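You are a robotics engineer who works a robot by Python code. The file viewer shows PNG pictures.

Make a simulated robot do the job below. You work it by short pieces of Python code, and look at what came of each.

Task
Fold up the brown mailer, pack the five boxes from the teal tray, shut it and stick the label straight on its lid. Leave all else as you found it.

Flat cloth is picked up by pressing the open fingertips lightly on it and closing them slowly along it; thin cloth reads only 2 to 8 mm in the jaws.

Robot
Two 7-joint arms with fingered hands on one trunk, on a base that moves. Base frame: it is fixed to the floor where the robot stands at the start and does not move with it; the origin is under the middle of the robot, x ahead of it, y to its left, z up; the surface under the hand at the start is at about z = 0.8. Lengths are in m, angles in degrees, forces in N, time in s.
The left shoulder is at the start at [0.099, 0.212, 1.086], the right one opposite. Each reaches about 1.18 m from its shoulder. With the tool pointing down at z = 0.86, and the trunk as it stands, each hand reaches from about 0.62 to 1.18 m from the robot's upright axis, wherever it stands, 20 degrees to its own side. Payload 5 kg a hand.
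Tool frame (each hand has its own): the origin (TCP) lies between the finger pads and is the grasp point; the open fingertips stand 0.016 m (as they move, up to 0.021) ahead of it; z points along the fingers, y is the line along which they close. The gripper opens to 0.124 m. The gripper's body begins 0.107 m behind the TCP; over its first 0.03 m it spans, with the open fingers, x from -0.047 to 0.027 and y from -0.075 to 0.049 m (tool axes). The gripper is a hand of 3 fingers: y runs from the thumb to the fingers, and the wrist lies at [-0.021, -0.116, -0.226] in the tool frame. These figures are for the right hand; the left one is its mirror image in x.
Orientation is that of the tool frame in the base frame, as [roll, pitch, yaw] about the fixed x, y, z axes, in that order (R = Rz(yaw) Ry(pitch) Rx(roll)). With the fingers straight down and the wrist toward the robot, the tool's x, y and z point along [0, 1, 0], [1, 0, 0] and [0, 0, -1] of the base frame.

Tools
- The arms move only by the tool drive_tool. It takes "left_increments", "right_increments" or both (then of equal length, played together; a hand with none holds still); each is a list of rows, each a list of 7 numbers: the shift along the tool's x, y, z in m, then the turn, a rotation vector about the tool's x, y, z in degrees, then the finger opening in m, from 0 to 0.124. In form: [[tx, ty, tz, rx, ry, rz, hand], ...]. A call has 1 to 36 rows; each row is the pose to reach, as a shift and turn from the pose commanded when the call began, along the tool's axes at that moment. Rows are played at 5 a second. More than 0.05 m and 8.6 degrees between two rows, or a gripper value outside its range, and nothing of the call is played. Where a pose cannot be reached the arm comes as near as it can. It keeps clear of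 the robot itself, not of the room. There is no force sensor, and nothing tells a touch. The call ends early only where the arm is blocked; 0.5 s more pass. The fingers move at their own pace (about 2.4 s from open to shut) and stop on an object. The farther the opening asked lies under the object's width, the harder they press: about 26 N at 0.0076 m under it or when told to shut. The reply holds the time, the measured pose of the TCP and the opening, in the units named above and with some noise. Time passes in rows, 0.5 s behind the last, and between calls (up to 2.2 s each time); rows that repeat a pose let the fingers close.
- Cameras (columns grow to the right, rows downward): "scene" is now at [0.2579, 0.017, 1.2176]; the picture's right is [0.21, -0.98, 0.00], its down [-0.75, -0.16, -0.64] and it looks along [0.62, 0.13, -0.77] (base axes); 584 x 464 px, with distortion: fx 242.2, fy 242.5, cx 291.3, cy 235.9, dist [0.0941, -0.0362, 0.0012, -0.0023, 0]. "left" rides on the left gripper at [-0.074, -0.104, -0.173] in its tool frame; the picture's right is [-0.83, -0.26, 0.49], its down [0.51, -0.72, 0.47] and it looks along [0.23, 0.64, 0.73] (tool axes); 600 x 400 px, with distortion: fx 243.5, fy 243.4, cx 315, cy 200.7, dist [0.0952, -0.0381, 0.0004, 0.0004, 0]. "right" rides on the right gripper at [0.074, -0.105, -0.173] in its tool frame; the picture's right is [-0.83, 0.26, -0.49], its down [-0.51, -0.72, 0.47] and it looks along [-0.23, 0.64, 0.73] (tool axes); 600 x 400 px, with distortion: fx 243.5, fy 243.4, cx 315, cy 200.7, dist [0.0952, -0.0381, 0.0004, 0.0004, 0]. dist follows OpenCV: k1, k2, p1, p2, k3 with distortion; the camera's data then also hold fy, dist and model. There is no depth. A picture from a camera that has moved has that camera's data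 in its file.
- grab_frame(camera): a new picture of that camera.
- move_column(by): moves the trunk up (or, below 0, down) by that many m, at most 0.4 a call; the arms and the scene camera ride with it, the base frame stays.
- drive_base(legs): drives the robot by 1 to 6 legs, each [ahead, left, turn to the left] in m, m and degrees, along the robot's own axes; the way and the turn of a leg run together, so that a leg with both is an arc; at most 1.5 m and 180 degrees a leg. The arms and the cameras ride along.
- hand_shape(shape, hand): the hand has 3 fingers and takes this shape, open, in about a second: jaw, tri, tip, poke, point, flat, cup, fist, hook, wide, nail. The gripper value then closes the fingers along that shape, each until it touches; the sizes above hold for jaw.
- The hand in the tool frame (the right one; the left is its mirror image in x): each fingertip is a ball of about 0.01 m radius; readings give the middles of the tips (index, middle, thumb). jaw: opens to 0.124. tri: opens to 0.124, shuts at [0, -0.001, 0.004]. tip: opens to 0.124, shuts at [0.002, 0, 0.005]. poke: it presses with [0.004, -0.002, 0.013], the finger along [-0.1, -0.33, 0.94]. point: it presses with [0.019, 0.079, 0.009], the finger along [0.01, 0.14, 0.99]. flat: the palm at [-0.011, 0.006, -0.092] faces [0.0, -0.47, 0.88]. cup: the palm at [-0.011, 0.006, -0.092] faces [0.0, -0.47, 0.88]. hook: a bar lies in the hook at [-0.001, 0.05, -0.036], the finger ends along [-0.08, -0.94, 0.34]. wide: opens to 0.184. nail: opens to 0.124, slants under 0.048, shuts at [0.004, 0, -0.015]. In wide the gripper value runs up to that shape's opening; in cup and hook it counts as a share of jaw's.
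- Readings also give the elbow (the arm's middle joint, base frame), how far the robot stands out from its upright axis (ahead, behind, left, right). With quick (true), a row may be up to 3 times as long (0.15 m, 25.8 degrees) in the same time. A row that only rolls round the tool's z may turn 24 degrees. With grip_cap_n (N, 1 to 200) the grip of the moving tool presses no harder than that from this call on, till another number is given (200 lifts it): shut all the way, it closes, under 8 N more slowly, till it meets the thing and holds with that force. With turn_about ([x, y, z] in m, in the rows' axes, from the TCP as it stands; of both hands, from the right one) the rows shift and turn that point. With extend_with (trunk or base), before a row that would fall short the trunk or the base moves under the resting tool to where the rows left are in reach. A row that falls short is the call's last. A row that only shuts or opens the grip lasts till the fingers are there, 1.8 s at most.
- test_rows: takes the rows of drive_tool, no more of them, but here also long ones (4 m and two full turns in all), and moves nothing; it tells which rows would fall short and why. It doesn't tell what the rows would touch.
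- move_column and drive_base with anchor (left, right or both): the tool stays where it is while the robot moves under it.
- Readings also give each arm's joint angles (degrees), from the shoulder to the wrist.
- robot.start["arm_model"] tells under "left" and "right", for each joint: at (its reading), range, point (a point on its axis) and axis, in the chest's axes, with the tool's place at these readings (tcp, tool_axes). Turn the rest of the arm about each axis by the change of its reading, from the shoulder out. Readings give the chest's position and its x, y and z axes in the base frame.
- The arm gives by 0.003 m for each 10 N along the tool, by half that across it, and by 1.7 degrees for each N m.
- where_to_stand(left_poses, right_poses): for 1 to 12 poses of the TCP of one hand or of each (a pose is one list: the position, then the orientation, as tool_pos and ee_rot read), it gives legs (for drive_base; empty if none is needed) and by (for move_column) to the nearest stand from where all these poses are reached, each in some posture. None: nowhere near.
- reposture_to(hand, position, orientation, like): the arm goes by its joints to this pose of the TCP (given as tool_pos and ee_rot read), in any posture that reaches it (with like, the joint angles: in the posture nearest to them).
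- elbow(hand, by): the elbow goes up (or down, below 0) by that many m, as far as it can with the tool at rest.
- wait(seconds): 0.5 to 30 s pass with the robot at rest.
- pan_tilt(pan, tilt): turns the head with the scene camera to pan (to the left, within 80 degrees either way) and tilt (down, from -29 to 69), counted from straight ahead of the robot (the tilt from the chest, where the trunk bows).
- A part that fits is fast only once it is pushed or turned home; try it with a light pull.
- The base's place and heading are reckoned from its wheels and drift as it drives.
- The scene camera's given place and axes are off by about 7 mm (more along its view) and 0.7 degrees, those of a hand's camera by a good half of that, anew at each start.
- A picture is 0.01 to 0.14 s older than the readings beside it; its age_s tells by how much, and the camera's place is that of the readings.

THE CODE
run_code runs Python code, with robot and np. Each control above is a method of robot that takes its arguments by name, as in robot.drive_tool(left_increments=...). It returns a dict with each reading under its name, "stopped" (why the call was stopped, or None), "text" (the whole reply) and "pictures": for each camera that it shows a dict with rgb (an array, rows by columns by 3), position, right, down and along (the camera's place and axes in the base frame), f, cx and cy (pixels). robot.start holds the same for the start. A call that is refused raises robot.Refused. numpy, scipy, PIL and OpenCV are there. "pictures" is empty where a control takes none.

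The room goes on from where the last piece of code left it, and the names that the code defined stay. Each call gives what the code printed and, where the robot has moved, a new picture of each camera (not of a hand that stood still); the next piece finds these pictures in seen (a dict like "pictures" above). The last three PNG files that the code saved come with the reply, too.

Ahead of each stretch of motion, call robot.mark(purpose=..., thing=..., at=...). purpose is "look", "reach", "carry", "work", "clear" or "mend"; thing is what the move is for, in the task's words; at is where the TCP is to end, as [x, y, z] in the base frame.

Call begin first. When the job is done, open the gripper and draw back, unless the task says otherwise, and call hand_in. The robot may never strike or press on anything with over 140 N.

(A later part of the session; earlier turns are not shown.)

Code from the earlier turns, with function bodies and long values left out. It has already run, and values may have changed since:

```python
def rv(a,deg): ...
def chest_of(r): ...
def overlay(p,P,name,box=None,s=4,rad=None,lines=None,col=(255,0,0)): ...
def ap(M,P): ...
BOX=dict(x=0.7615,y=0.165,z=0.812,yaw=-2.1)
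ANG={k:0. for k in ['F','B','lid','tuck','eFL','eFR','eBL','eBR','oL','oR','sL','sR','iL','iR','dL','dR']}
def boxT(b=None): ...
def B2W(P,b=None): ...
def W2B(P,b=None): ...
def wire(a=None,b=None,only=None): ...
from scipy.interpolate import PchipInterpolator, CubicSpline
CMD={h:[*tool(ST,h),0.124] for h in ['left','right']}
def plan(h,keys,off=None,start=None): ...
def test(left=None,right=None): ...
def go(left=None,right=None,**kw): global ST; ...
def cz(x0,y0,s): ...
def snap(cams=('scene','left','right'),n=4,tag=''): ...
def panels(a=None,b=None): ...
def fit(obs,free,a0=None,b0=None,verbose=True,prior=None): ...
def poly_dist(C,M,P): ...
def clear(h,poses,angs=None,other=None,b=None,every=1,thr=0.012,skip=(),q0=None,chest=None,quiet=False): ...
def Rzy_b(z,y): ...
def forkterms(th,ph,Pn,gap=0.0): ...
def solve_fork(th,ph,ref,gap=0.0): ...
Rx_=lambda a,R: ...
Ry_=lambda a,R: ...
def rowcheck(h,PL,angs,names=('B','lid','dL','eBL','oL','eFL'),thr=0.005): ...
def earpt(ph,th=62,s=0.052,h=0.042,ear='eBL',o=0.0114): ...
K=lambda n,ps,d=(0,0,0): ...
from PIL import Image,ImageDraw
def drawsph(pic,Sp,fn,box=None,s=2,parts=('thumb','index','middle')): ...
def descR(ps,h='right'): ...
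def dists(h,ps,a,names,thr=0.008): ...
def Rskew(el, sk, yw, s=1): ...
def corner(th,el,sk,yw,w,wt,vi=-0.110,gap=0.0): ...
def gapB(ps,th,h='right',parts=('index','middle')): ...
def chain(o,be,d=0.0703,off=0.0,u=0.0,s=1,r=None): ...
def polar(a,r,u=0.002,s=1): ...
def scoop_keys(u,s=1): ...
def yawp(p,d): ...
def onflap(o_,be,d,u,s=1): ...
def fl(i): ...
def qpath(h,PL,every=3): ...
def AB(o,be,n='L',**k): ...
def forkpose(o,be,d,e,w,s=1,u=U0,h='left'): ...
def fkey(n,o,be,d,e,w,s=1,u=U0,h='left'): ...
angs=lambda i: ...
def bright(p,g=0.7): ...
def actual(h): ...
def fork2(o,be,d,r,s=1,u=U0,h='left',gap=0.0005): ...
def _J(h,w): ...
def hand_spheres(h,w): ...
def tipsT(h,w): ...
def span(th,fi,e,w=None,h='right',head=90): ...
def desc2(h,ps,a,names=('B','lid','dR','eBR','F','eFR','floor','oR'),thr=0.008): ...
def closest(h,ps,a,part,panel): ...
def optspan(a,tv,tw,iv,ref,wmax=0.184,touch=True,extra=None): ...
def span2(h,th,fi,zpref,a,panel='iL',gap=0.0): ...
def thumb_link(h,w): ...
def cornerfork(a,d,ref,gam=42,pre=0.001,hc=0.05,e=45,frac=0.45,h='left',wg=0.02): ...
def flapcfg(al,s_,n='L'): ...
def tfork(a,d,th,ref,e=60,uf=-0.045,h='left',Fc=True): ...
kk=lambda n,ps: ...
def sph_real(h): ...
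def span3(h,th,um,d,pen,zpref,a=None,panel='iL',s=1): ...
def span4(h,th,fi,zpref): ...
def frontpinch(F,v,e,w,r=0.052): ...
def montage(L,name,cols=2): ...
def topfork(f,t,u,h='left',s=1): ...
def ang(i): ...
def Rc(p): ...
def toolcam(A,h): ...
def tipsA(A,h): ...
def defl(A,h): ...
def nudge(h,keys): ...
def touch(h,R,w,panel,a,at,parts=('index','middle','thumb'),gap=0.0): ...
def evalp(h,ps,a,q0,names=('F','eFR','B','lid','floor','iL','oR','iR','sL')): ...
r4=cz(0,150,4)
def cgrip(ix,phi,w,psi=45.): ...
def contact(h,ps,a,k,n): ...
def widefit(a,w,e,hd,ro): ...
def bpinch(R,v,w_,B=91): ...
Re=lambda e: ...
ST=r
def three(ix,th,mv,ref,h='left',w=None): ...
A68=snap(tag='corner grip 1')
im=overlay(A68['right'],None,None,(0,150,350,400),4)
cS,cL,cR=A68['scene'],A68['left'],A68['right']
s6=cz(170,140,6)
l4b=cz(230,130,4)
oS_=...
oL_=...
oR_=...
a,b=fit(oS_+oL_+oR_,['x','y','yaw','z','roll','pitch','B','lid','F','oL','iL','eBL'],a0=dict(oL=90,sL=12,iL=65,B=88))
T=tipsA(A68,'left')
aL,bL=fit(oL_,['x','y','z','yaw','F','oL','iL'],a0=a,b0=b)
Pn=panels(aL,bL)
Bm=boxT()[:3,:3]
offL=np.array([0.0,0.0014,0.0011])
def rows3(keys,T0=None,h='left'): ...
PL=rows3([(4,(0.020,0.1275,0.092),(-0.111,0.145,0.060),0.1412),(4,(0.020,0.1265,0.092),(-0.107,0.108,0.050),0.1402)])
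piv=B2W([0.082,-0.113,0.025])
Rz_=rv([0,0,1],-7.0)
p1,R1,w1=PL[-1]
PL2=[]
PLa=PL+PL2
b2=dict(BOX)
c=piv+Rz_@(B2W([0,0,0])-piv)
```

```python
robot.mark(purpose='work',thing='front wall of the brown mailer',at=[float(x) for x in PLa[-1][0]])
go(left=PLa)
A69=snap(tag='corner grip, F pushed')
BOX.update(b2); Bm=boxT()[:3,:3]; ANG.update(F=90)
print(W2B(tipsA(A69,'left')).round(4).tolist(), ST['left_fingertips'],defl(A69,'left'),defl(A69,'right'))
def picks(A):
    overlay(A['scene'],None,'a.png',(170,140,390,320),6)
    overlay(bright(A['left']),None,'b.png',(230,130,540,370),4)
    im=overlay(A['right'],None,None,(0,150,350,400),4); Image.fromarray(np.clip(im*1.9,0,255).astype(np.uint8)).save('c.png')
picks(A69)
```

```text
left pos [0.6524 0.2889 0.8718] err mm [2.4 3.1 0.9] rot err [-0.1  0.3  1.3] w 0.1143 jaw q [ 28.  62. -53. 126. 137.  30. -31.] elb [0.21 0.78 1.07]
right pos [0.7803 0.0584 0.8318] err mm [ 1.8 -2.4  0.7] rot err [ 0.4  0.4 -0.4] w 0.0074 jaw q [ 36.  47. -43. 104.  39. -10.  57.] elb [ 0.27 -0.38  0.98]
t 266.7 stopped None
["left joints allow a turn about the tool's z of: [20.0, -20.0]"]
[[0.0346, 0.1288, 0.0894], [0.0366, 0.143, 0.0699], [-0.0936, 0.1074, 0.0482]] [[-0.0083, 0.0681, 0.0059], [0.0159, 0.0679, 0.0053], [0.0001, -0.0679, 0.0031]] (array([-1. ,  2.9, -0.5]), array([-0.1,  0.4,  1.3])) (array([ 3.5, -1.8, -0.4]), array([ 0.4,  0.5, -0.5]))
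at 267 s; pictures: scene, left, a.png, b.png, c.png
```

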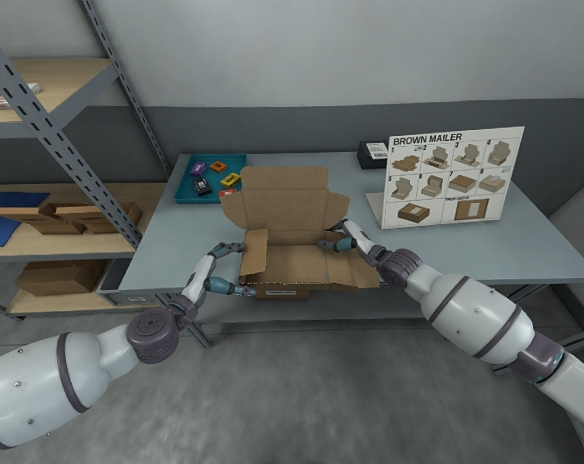

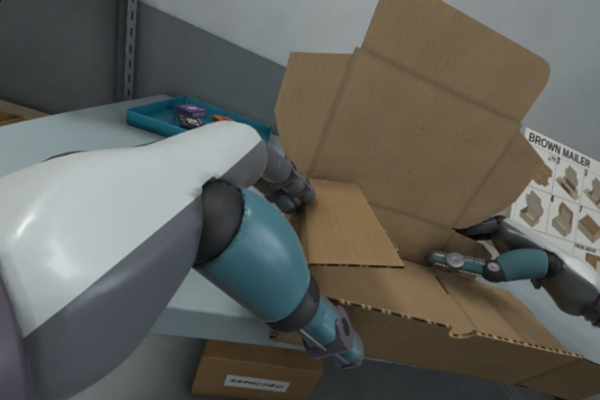

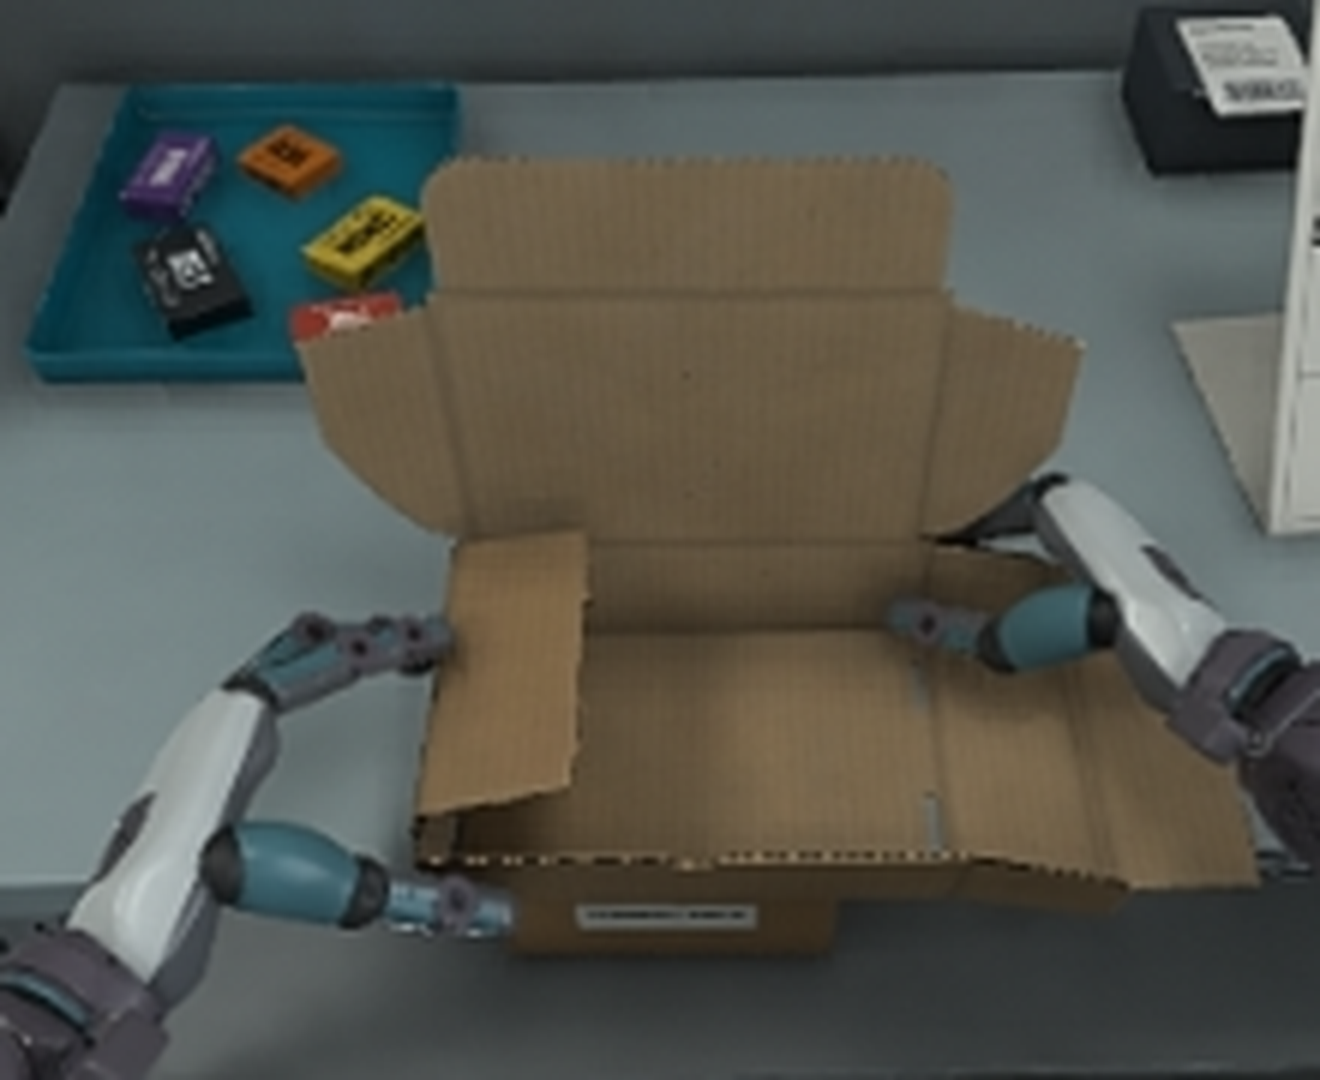

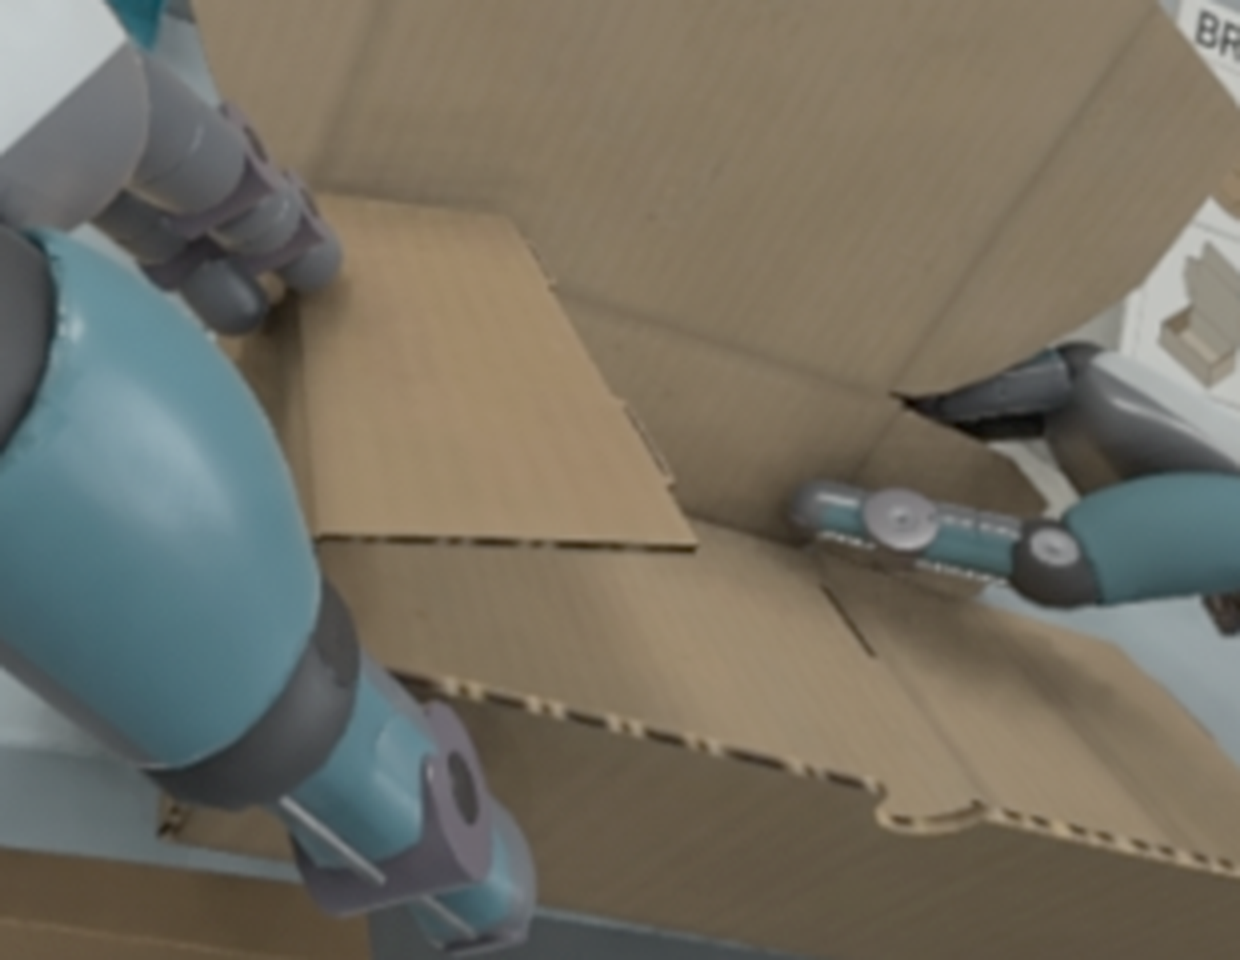

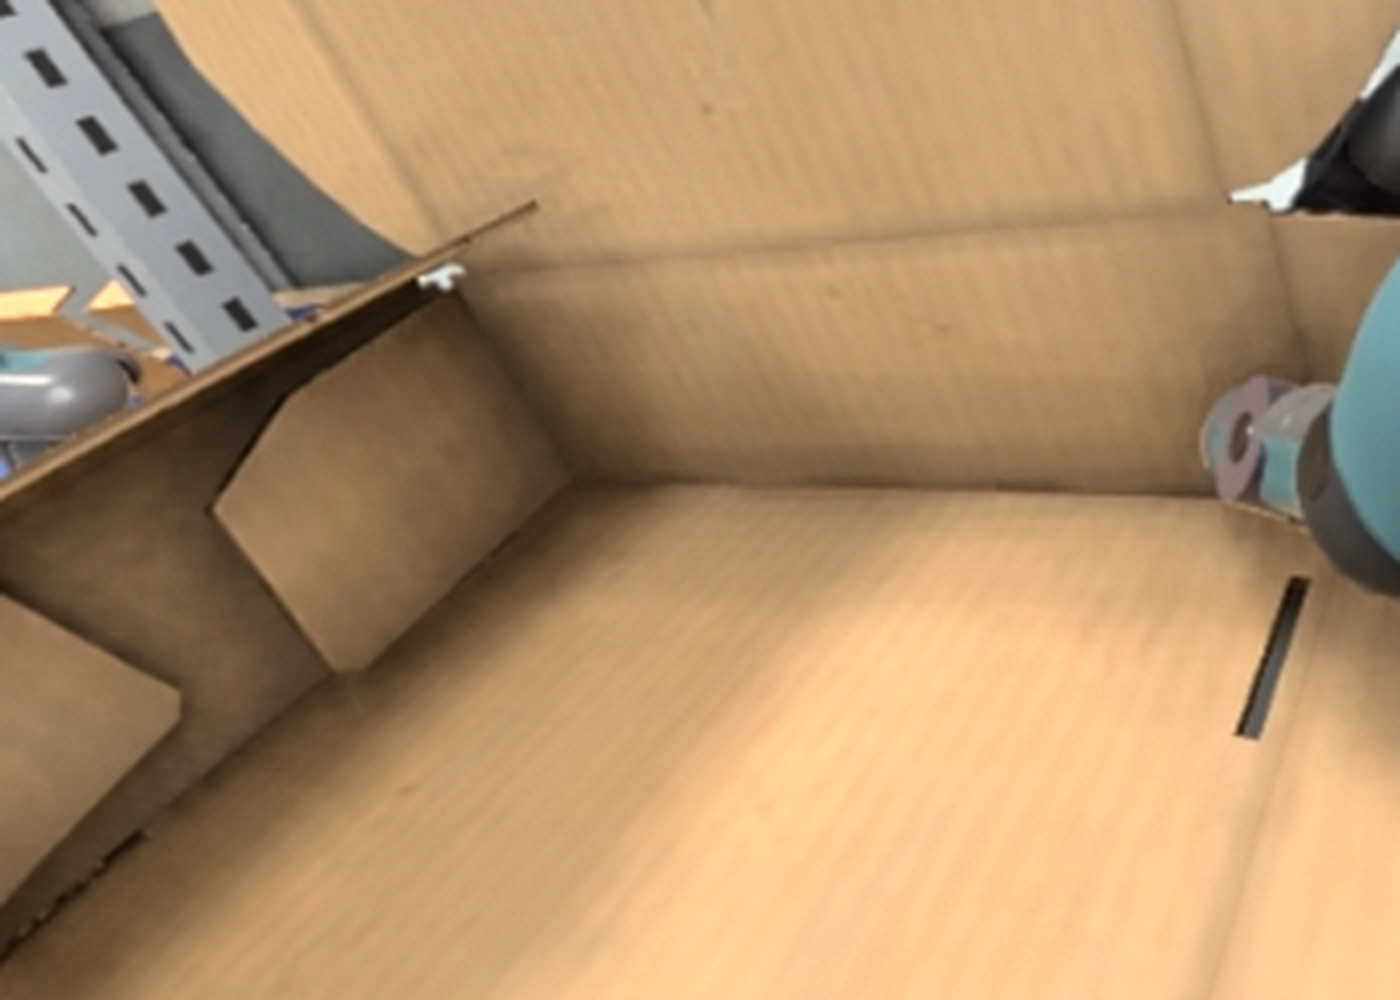

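```python
cS,cL,cR=A69['scene'],A69['left'],A69['right']
oS_=[(cS,'dL',(.286,.181),s6(294,343)),(cS,'dR',(.286,-.181),s6(1084,343)),(cS,'lid',(.315,.118),s6(429,294)),(cS,'lid',(.315,-.118),s6(948,291)),
(cS,'iL',(-.0757,.2793,-.0014),s6(571,788)),(cS,'iL',(.0757,.2793,-.0014),s6(586,531)),(cS,'F',(-.155,.1262,-.0014),s6(418,862)),(cS,'floor',(-.0265,-.1225),s6(931,794)),(cS,'floor',(-.06,-.1225),s6(936,850)),(cS,'iL',(-.079,.209,-.0014),s6(420,815)),(cS,'F',(-.155,-.1262,-.0014),s6(962,858))]
oL_=[(cL,'iL',(-.0757,.2793,-.0028),l4b(696,543)),(cL,'iL',(.0757,.2793,-.0028),l4b(510,215)),(cL,'iL',(-.079,.209,-.0014),l4b(320,539)),(cL,'F',(-.155,.013,-.0014),l4b(880,787)),(cL,'F',(-.155,-.013,-.0014),l4b(982,808)),(cL,'F',((-.155,.12,-.0014),(-.155,0,-.0014)),l4b(465,689)),(cL,'floor',(-.0818,.1285,-.0014),l4b(165,835)),(cL,'floor',(.0265,-.1225),l4b(873,655)),(cL,'floor',(.06,-.1225),l4b(823,587)),(cL,'lid',(.155,-.118),l4b(893,394))]
oR_=[(cR,'iL',(.0757,.2793,-.0014),r4(537,204)),(cR,'floor',(.0804,.1248),r4(575,480)),(cR,'floor',(.0265,-.1225),r4(1246,738)),(cR,'floor',(.06,-.1225),r4(1300,578)),(cR,'B',(.155,-.1262),r4(1264,203)),(cR,'floor',((.0804,.12),(.0804,-.12)),r4(1200,496)),
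(cR,'eBL',(.0852,.199),r4(360,668)),(cR,'eBL',(.089,.2025),r4(338,672)),(cR,'eBL',(.137,.2025),r4(214,512)),(cR,'eBL',(.1497,.177),r4(285,398)),(cR,'eFL',(-.0852,.199),r4(180,722)),(cR,'eFL',(-.089,.2025),r4(180,690))]
a,b=fit(oS_+oL_+oR_,['x','y','yaw','z','roll','pitch','B','lid','F','oL','iL','eBL','eFL'],a0=dict(oL=90,sL=12,iL=65,B=88,F=80),b0={**BOX,'yaw':0.5,'y':0.175,'x':0.70})
T=tipsA(A69,'left'); Pn=panels(a,b); print(W2B(T,b).round(4).tolist(),[ (poly_dist(T,*Pn[n])).round(4) for n in ('oL','iL','F')])
aL,bL=fit(oL_,['x','y','z','yaw','F','oL','iL'],a0=a,b0=b); Pn=panels(aL,bL); print(W2B(T,bL).round(4).tolist(),[ (poly_dist(T,*Pn[n])).round(4) for n in ('oL','iL','F')])
overlay(cL,T,'b.png',(230,130,540,370),4,0.01,lines=wire(a,b))
```

```text
{'x': (np.float64(0.704), np.float64(0.4)), 'y': (np.float64(0.1752), np.float64(0.4)), 'yaw': (np.float64(-0.2595), np.float64(0.2)), 'z': (np.float64(0.8029), np.float64(0.5)), 'roll': (np.float64(0.2334), np.float64(0.2)), 'pitch': (np.float64(-1.9499), np.float64(0.2)), 'B': (np.float64(86.1), np.float64(0.4)), 'lid': (np.float64(-1.6), np.float64(1.1)), 'F': (np.float64(77.3), np.float64(0.6)), 'oL': (np.float64(92.8), np.float64(0.6)), 'iL': (np.float64(62.2), np.float64(1.1)), 'eBL': (np.float64(104.7), np.float64(0.9)), 'eFL': (np.float64(92.2), np.float64(2.2))}
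res [0.5 0.1 0.7 1.  0.8 0.4 1.2 0.4 0.9 0.2 1.5 0.5 1.3 1.5 2.6 0.8 0.  2.8 1.7 2.6 1.1 1.7 1.  0.5 0.2 1.3 0.1 0.5 0.3 0.9 1.  0.3 2.5]
[[0.0116, 0.1248, 0.0884], [0.0116, 0.139, 0.0688], [-0.1151, 0.0905, 0.0516]] [array([0.0155, 0.0121, 0.0467]), array([0.0087, 0.0167, 0.0487]), array([0.1094, 0.1059, 0.0194])]
{'x': (np.float64(0.7024), np.float64(0.9)), 'y': (np.float64(0.1749), np.float64(0.9)), 'z': (np.float64(0.8024), np.float64(1.0)), 'yaw': (np.float64(-0.2289), np.float64(0.2)), 'F': (np.float64(78.6), np.float64(0.6)), 'oL': (np.float64(91.9), np.float64(0.6)), 'iL': (np.float64(62.1), np.float64(1.2))}
res [0.7 1.6 1.1 2.4 1.  0.1 0.4 1.  1.7 0.4]
[[0.0133, 0.1251, 0.0888], [0.0133, 0.1393, 0.0692], [-0.1134, 0.0908, 0.052]] [array([0.0159, 0.0112, 0.046 ]), array([0.0088, 0.0156, 0.0477]), array([0.1096, 0.1065, 0.0191])]
at 267 s; pictures: b.png
```

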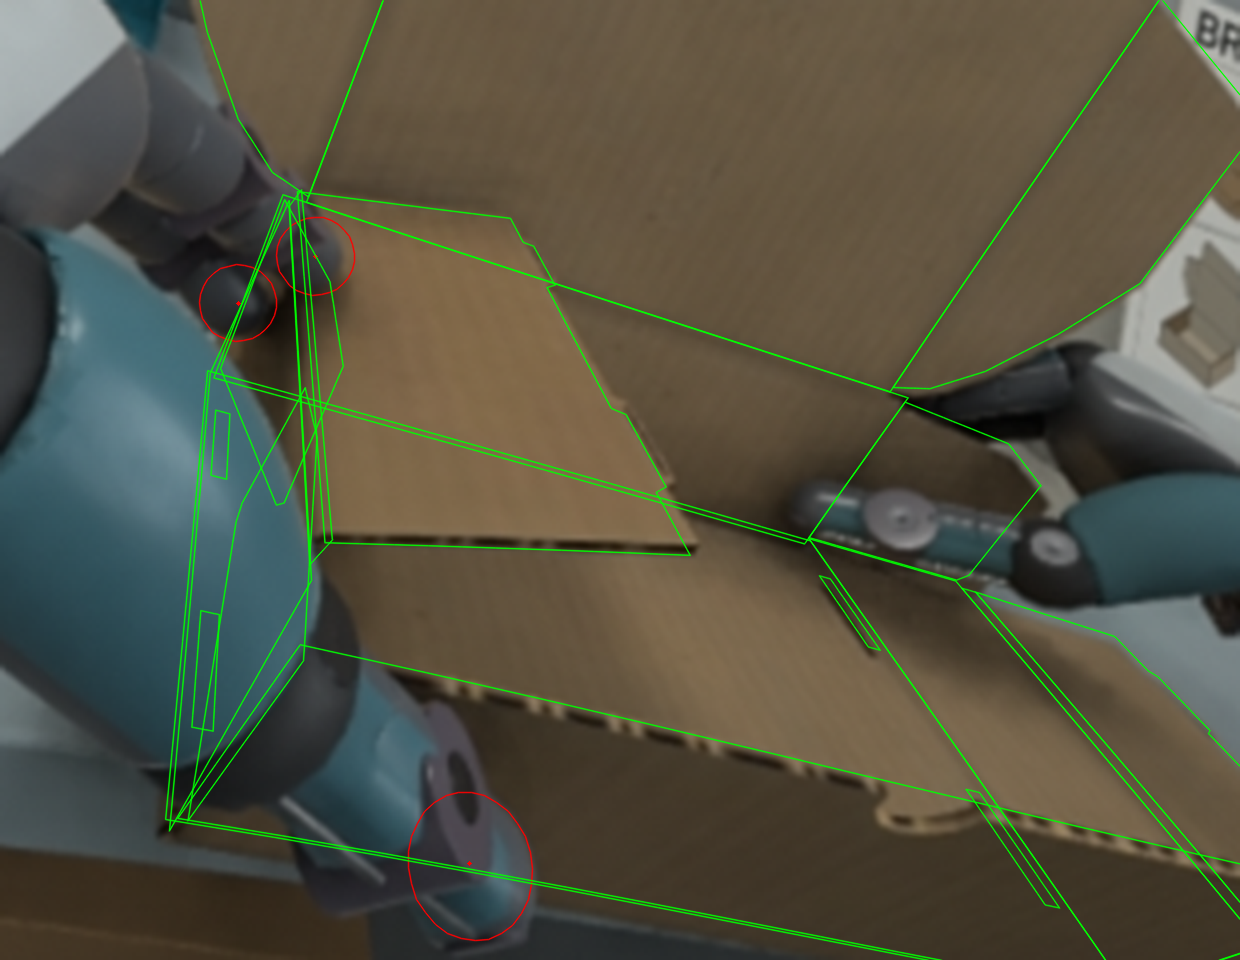

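```python
BOX.update(x=0.7035,y=0.175,yaw=-0.25); Bm=boxT()[:3,:3]; ANG.update(F=78,B=88,oL=92,sL=12,iL=62,lid=-2)
p0,R0,w0=CMD['left']
PL=plan('left',[(5,p0+Bm@np.array([0.003,0.004,-0.001]),R0,0.093)]); PL+= [list(PL[-1])]
pR,RR,wR=CMD['right']; c=pR+RR@np.array([0,0.004,0.003]); Rr=rv(Bm[:,1],-4.0)
print((Bm.T@Rr@RR)[:,1].round(2),(Bm.T@RR)[:,1].round(2))
PR=plan('right',[(4,c+Rr@(pR-c)+np.array([0,0,-0.003]),Rr@RR,0.0)])
robot.mark(purpose='work',thing='front wall of the brown mailer',at=[float(x) for x in PL[-1][0]])
go(left=PL,right=PR,grip_cap_n=26)
A70=snap(tag='corner grip closed')
print(W2B(tipsA(A70,'left')).round(4).tolist(), ST['left_fingertips'],defl(A70,'left'),defl(A70,'right'))
picks(A70)
```

```text
[ 0.92 -0.03  0.39] [ 0.95 -0.03  0.32]
left pos [0.654  0.2921 0.8728] err mm [1.  2.3 2.9] rot err [-0.1 -0.1  1.4] w 0.0767 jaw q [ 28.  62. -52. 126. 136.  30. -30.] elb [0.21 0.78 1.07]
right pos [0.7793 0.0597 0.8271] err mm [ 0.8 -1.1 -0.7] rot err [ 0.8  0.5 -0.5] w 0.0068 jaw q [ 34.  46. -42. 103.  37.  -6.  55.] elb [ 0.26 -0.37  0.98]
t 268.8 stopped None
["left joints allow a turn about the tool's z of: [20.0, -20.0]", "right joints allow a turn about the tool's z of: [160.0, -300.0]"]
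[[-0.0082, 0.1211, 0.0887], [0.0078, 0.1439, 0.0706], [-0.0896, 0.1015, 0.0574]] [[-0.0105, 0.0435, 0.0055], [0.0183, 0.0601, 0.0038], [-0.0005, -0.0453, 0.0035]] (array([1.3, 3.6, 3.9]), array([-0.1, -0.2,  1.3])) (array([ 2.5, -1.6,  2.1]), array([ 0.6,  0.5, -0.6]))
at 269 s; pictures: scene, right, left, a.png, b.png, c.png
```

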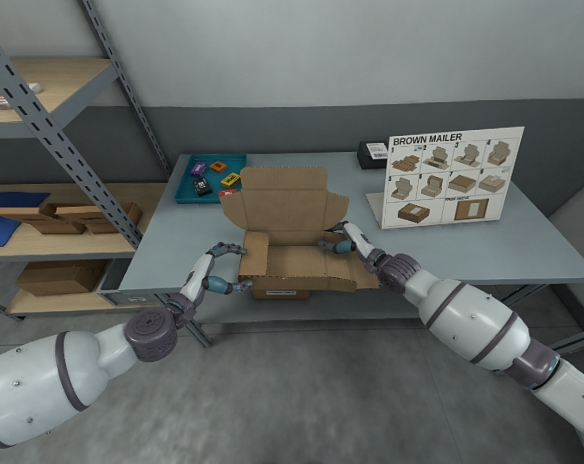

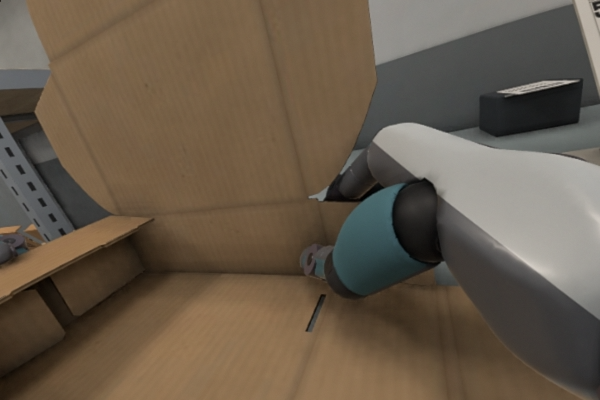

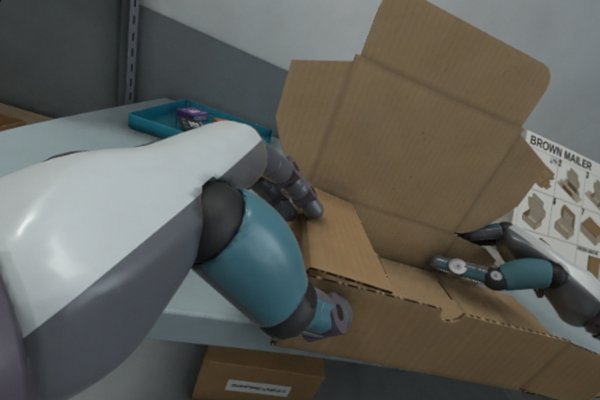

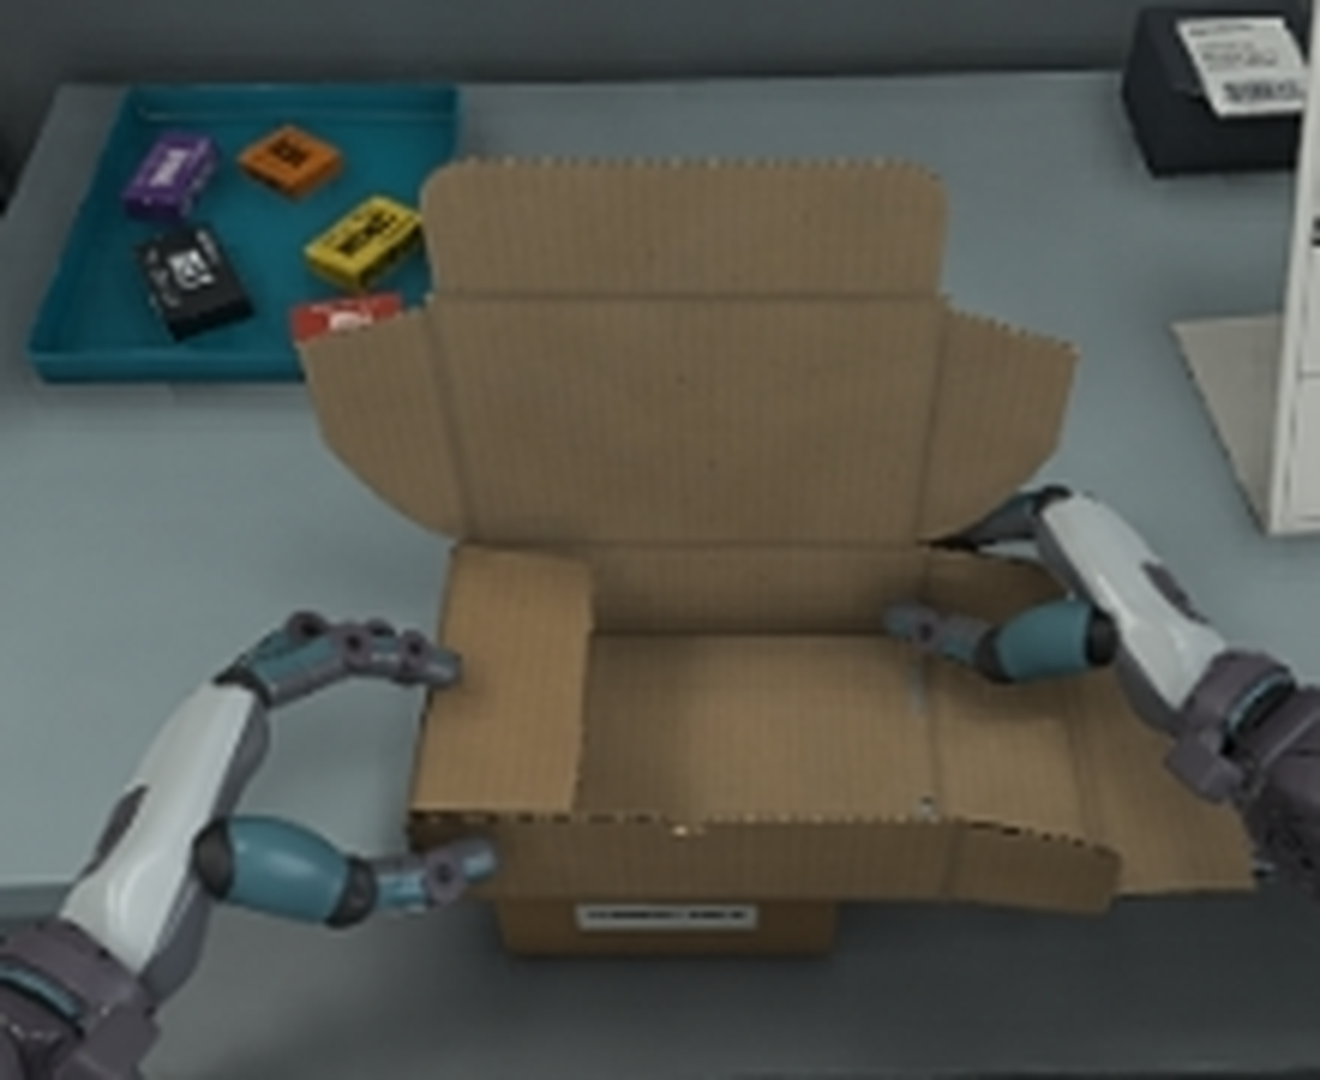

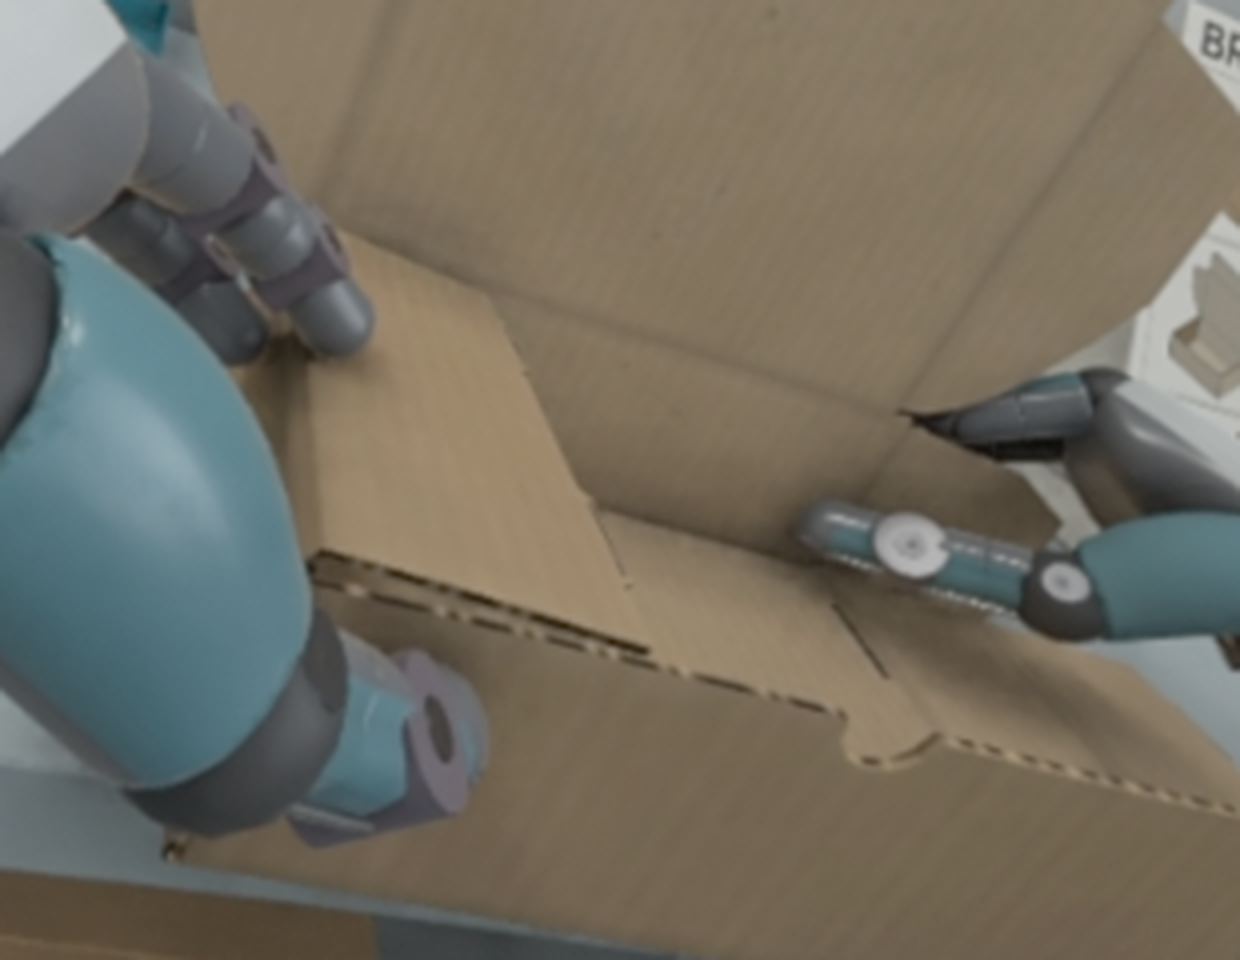

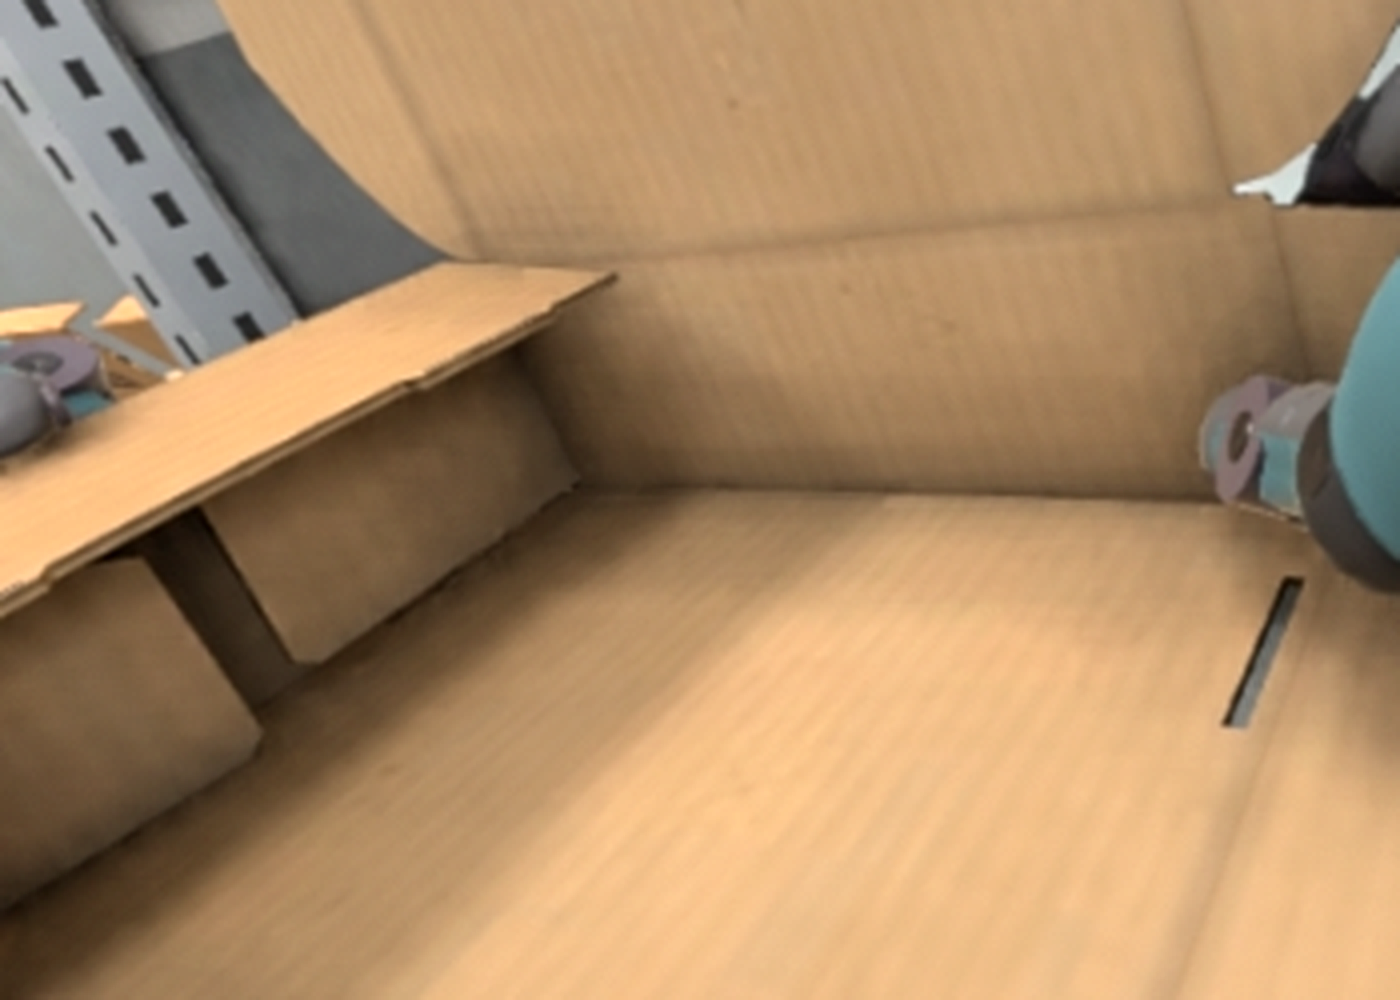

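```python
cS,cL,cR=A70['scene'],A70['left'],A70['right']
oS_=[(cS,'dL',(.286,.181),s6(294,344)),(cS,'dR',(.286,-.181),s6(1080,347)),(cS,'lid',(.315,.118),s6(428,296)),(cS,'lid',(.315,-.118),s6(945,294)),
(cS,'iL',(-.0757,.2793,-.0014),s6(574,812)),(cS,'iL',(.0757,.2793,-.0014),s6(590,563)),(cS,'floor',(-.0265,-.1225),s6(927,798)),(cS,'iL',(-.079,.209,-.0014),s6(413,810)),(cS,'F',(-.155,-.1262,-.0014),s6(957,820))]
oL_=[(cL,'iL',(-.0757,.2793,-.0028),l4b(649,648)),(cL,'iL',(.0757,.2793,-.0028),l4b(487,295)),(cL,'iL',(-.079,.209,-.0014),l4b(323,553)),(cL,'oL',(-.083,.202,-.0014),l4b(310,572)),(cL,'F',(-.155,.013,-.0014),l4b(843,715)),(cL,'F',(-.155,-.013,-.0014),l4b(938,739)),(cL,'F',((-.155,.12,-.0014),(-.155,0,-.0014)),l4b(355,590)),(cL,'floor',(-.0818,.1285,-.0014),l4b(168,856)),(cL,'floor',(.0265,-.1225),l4b(886,676)),(cL,'floor',(.06,-.1225),l4b(834,604)),(cL,'lid',(.155,-.118),l4b(900,411))]
oR_=[(cR,'iL',(.0757,.2793,-.0014),r4(618,276)),(cR,'iL',(.079,.209,-.0028),r4(443,263)),(cR,'floor',(.0804,.1248),r4(583,486)),(cR,'floor',(.0265,-.1225),r4(1234,727)),(cR,'floor',(.06,-.1225),r4(1294,578)),(cR,'B',(.155,-.1262),r4(1270,198)),(cR,'floor',((.0804,.12),(.0804,-.12)),r4(1200,503)),
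(cR,'eBL',(.0852,.199),r4(318,660)),(cR,'eBL',(.089,.2025),r4(295,660)),(cR,'eFL',(-.0852,.199),r4(256,755)),(cR,'eFL',(-.089,.2025),r4(262,735)),(cR,'eFL',(-.137,.2025),r4(142,558))]
a,b=fit(oS_+oL_+oR_,['x','y','yaw','z','roll','pitch','B','lid','F','oL','sL','iL','eBL','eFL'],a0=dict(oL=90,sL=20,iL=75,B=88,F=90))
T=tipsA(A70,'left'); Pn=panels(a,b); print(W2B(T,b).round(4).tolist(),[ (poly_dist(T,*Pn[n])).round(4) for n in ('oL','iL','F')])
aL,bL=fit(oL_,['x','y','z','yaw','F','oL','sL','iL'],a0=a,b0=b); Pn=panels(aL,bL); print(W2B(T,bL).round(4).tolist(),[ (poly_dist(T,*Pn[n])).round(4) for n in ('oL','iL','F')])
print(W2B(ap(Pn['sL'][0],[[0,.202,-.0014],[0,.209,-.0014]]),bL))
overlay(bright(cL),T,'b.png',(270,170,410,300),8,0.01,lines=wire(aL,bL))
```

```text
{'x': (np.float64(0.7048), np.float64(0.4)), 'y': (np.float64(0.1766), np.float64(0.4)), 'yaw': (np.float64(-0.9256), np.float64(0.2)), 'z': (np.float64(0.8027), np.float64(0.4)), 'roll': (np.float64(-0.0731), np.float64(0.2)), 'pitch': (np.float64(-0.6876), np.float64(0.2)), 'B': (np.float64(86.6), np.float64(0.7)), 'lid': (np.float64(-0.4), np.float64(1.4)), 'F': (np.float64(92.0), np.float64(0.5)), 'oL': (np.float64(92.4), np.float64(0.9)), 'sL': (np.float64(7.1), np.float64(9.5)), 'iL': (np.float64(86.5), np.float64(8.8)), 'eBL': (np.float64(95.1), np.float64(1.1)), 'eFL': (np.float64(101.5), np.float64(2.4))}
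res [0.5 0.1 0.8 0.9 1.1 1.2 0.5 0.5 0.8 0.3 0.5 1.  6.1 1.9 1.5 0.3 1.4 0.4 0.5 1.3 1.4 0.2 0.8 0.3 0.  1.5 0.  0.3 0.6 0.9 0.9 1. ]
[[-0.0099, 0.1192, 0.089], [0.0057, 0.1423, 0.0707], [-0.0914, 0.0987, 0.0587]] [array([0.0173, 0.0149, 0.0275]), array([0.0097, 0.0178, 0.0204]), array([0.0702, 0.0851, 0.0102])]
{'x': (np.float64(0.7038), np.float64(1.0)), 'y': (np.float64(0.1777), np.float64(0.9)), 'z': (np.float64(0.8036), np.float64(1.1)), 'yaw': (np.float64(-0.9287), np.float64(0.2)), 'F': (np.float64(92.0), np.float64(0.7)), 'oL': (np.float64(93.0), np.float64(0.9)), 'sL': (np.float64(2.8), np.float64(9.4)), 'iL': (np.float64(90.4), np.float64(8.7))}
res [0.3 0.7 0.6 6.1 1.8 1.9 0.2 0.6 0.5 0.6 0.9]
[[-0.0088, 0.1181, 0.0881], [0.0067, 0.1412, 0.0698], [-0.0904, 0.0976, 0.0577]] [array([0.0166, 0.0145, 0.0278]), array([0.0089, 0.0175, 0.0204]), array([0.0709, 0.0859, 0.0092])]
[[-0.      0.1252  0.0715]
 [-0.      0.1245  0.0785]]
at 269 s; pictures: b.png
```

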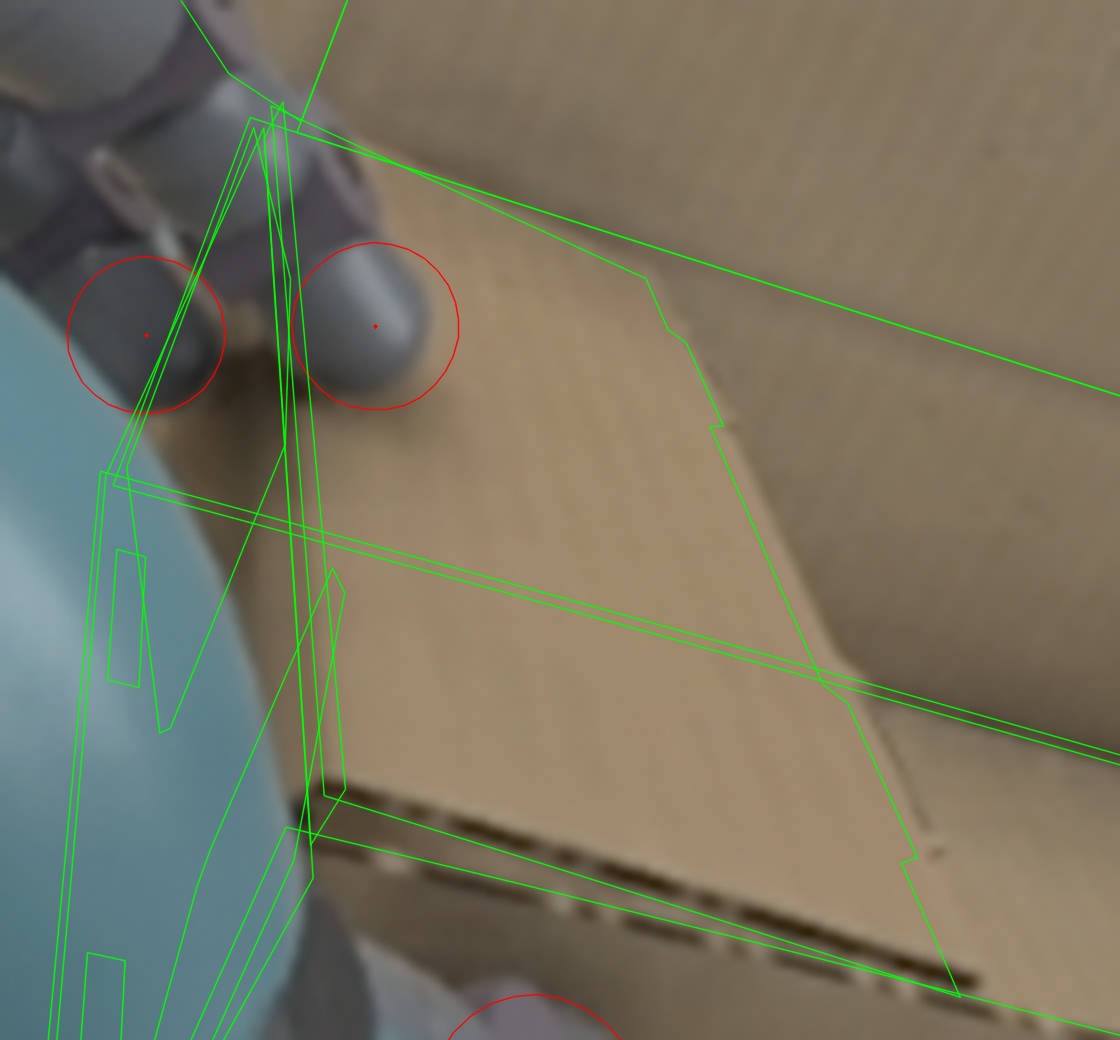

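```python
BOX.update(x=0.7044,y=0.177,yaw=-0.9); Bm=boxT()[:3,:3]; ANG.update(F=92,B=87,oL=90,sL=12,iL=83,lid=0,eBL=93,eFL=98)
T=tipsA(A70,'left'); axs=(T[1]-T[2])/np.linalg.norm(T[1]-T[2]); p0,R0,w0=CMD['left']
def scis(th,dz=0.0):
    Rr=rv(axs,th); return [T[1]+Rr@(p0-T[1])+np.array([0,0,dz]),Rr@R0,w0]
for th in(0,15,25,35,45,55):
    Rr=rv(axs,th); print(th,W2B((T-T[1])@Rr.T+T[1]).round(4).tolist(),(Bm.T@Rr@R0)[:,2].round(2))
ch=chest_of(ST)
PL=[scis(th) for th in np.linspace(0,45,10)[1:]]
test(left=PL); clear('left',PL,{},skip=('oL','iL','sL','eBL','eFL'),every=2)
```

```text
0 [[-0.0105, 0.119, 0.0887], [0.0053, 0.142, 0.0706], [-0.0917, 0.0985, 0.0574]] [ 0.39 -0.76 -0.51]
15 [[-0.008, 0.1147, 0.0843], [0.0053, 0.142, 0.0706], [-0.0917, 0.0985, 0.0574]] [ 0.35 -0.61 -0.71]
25 [[-0.0065, 0.1125, 0.0806], [0.0053, 0.142, 0.0706], [-0.0917, 0.0985, 0.0574]] [ 0.31 -0.48 -0.82]
35 [[-0.0053, 0.111, 0.0767], [0.0053, 0.142, 0.0706], [-0.0917, 0.0985, 0.0574]] [ 0.25 -0.33 -0.91]
45 [[-0.0043, 0.1102, 0.0724], [0.0053, 0.142, 0.0706], [-0.0917, 0.0985, 0.0574]] [ 0.19 -0.18 -0.96]
55 [[-0.0037, 0.11, 0.068], [0.0053, 0.142, 0.0706], [-0.0917, 0.0985, 0.0574]] [ 0.13 -0.02 -0.99]
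left 9 rows, max step [0.001 5.   ]
left hand would fall short: row 6, 7, 8, 9 (row 6: joint 3, 5 at its end (1 is at the shoulder); short by 0.001 m and 4.0 degrees; another posture of the arm reaches the last pose; with extend_with the robot looks for a place from which the rows are in reach)
left fingertips at the last pose, as now bent (base frame): [[0.701, 0.287, 0.871], [0.709, 0.317, 0.867], [0.611, 0.277, 0.857]]
  ik short 6 0.002 8.7 [ 113.   50. -144.  133.  161.   66.  -28.]
  ik short 8 0.004 16.6 [ 112.   48. -144.  134.  161.   70.  -33.]
  end q [ 112.   48. -144.  134.  161.   70.  -33.] elbow [0.49 0.72 1.29]
at 269 s; pictures: scene
```

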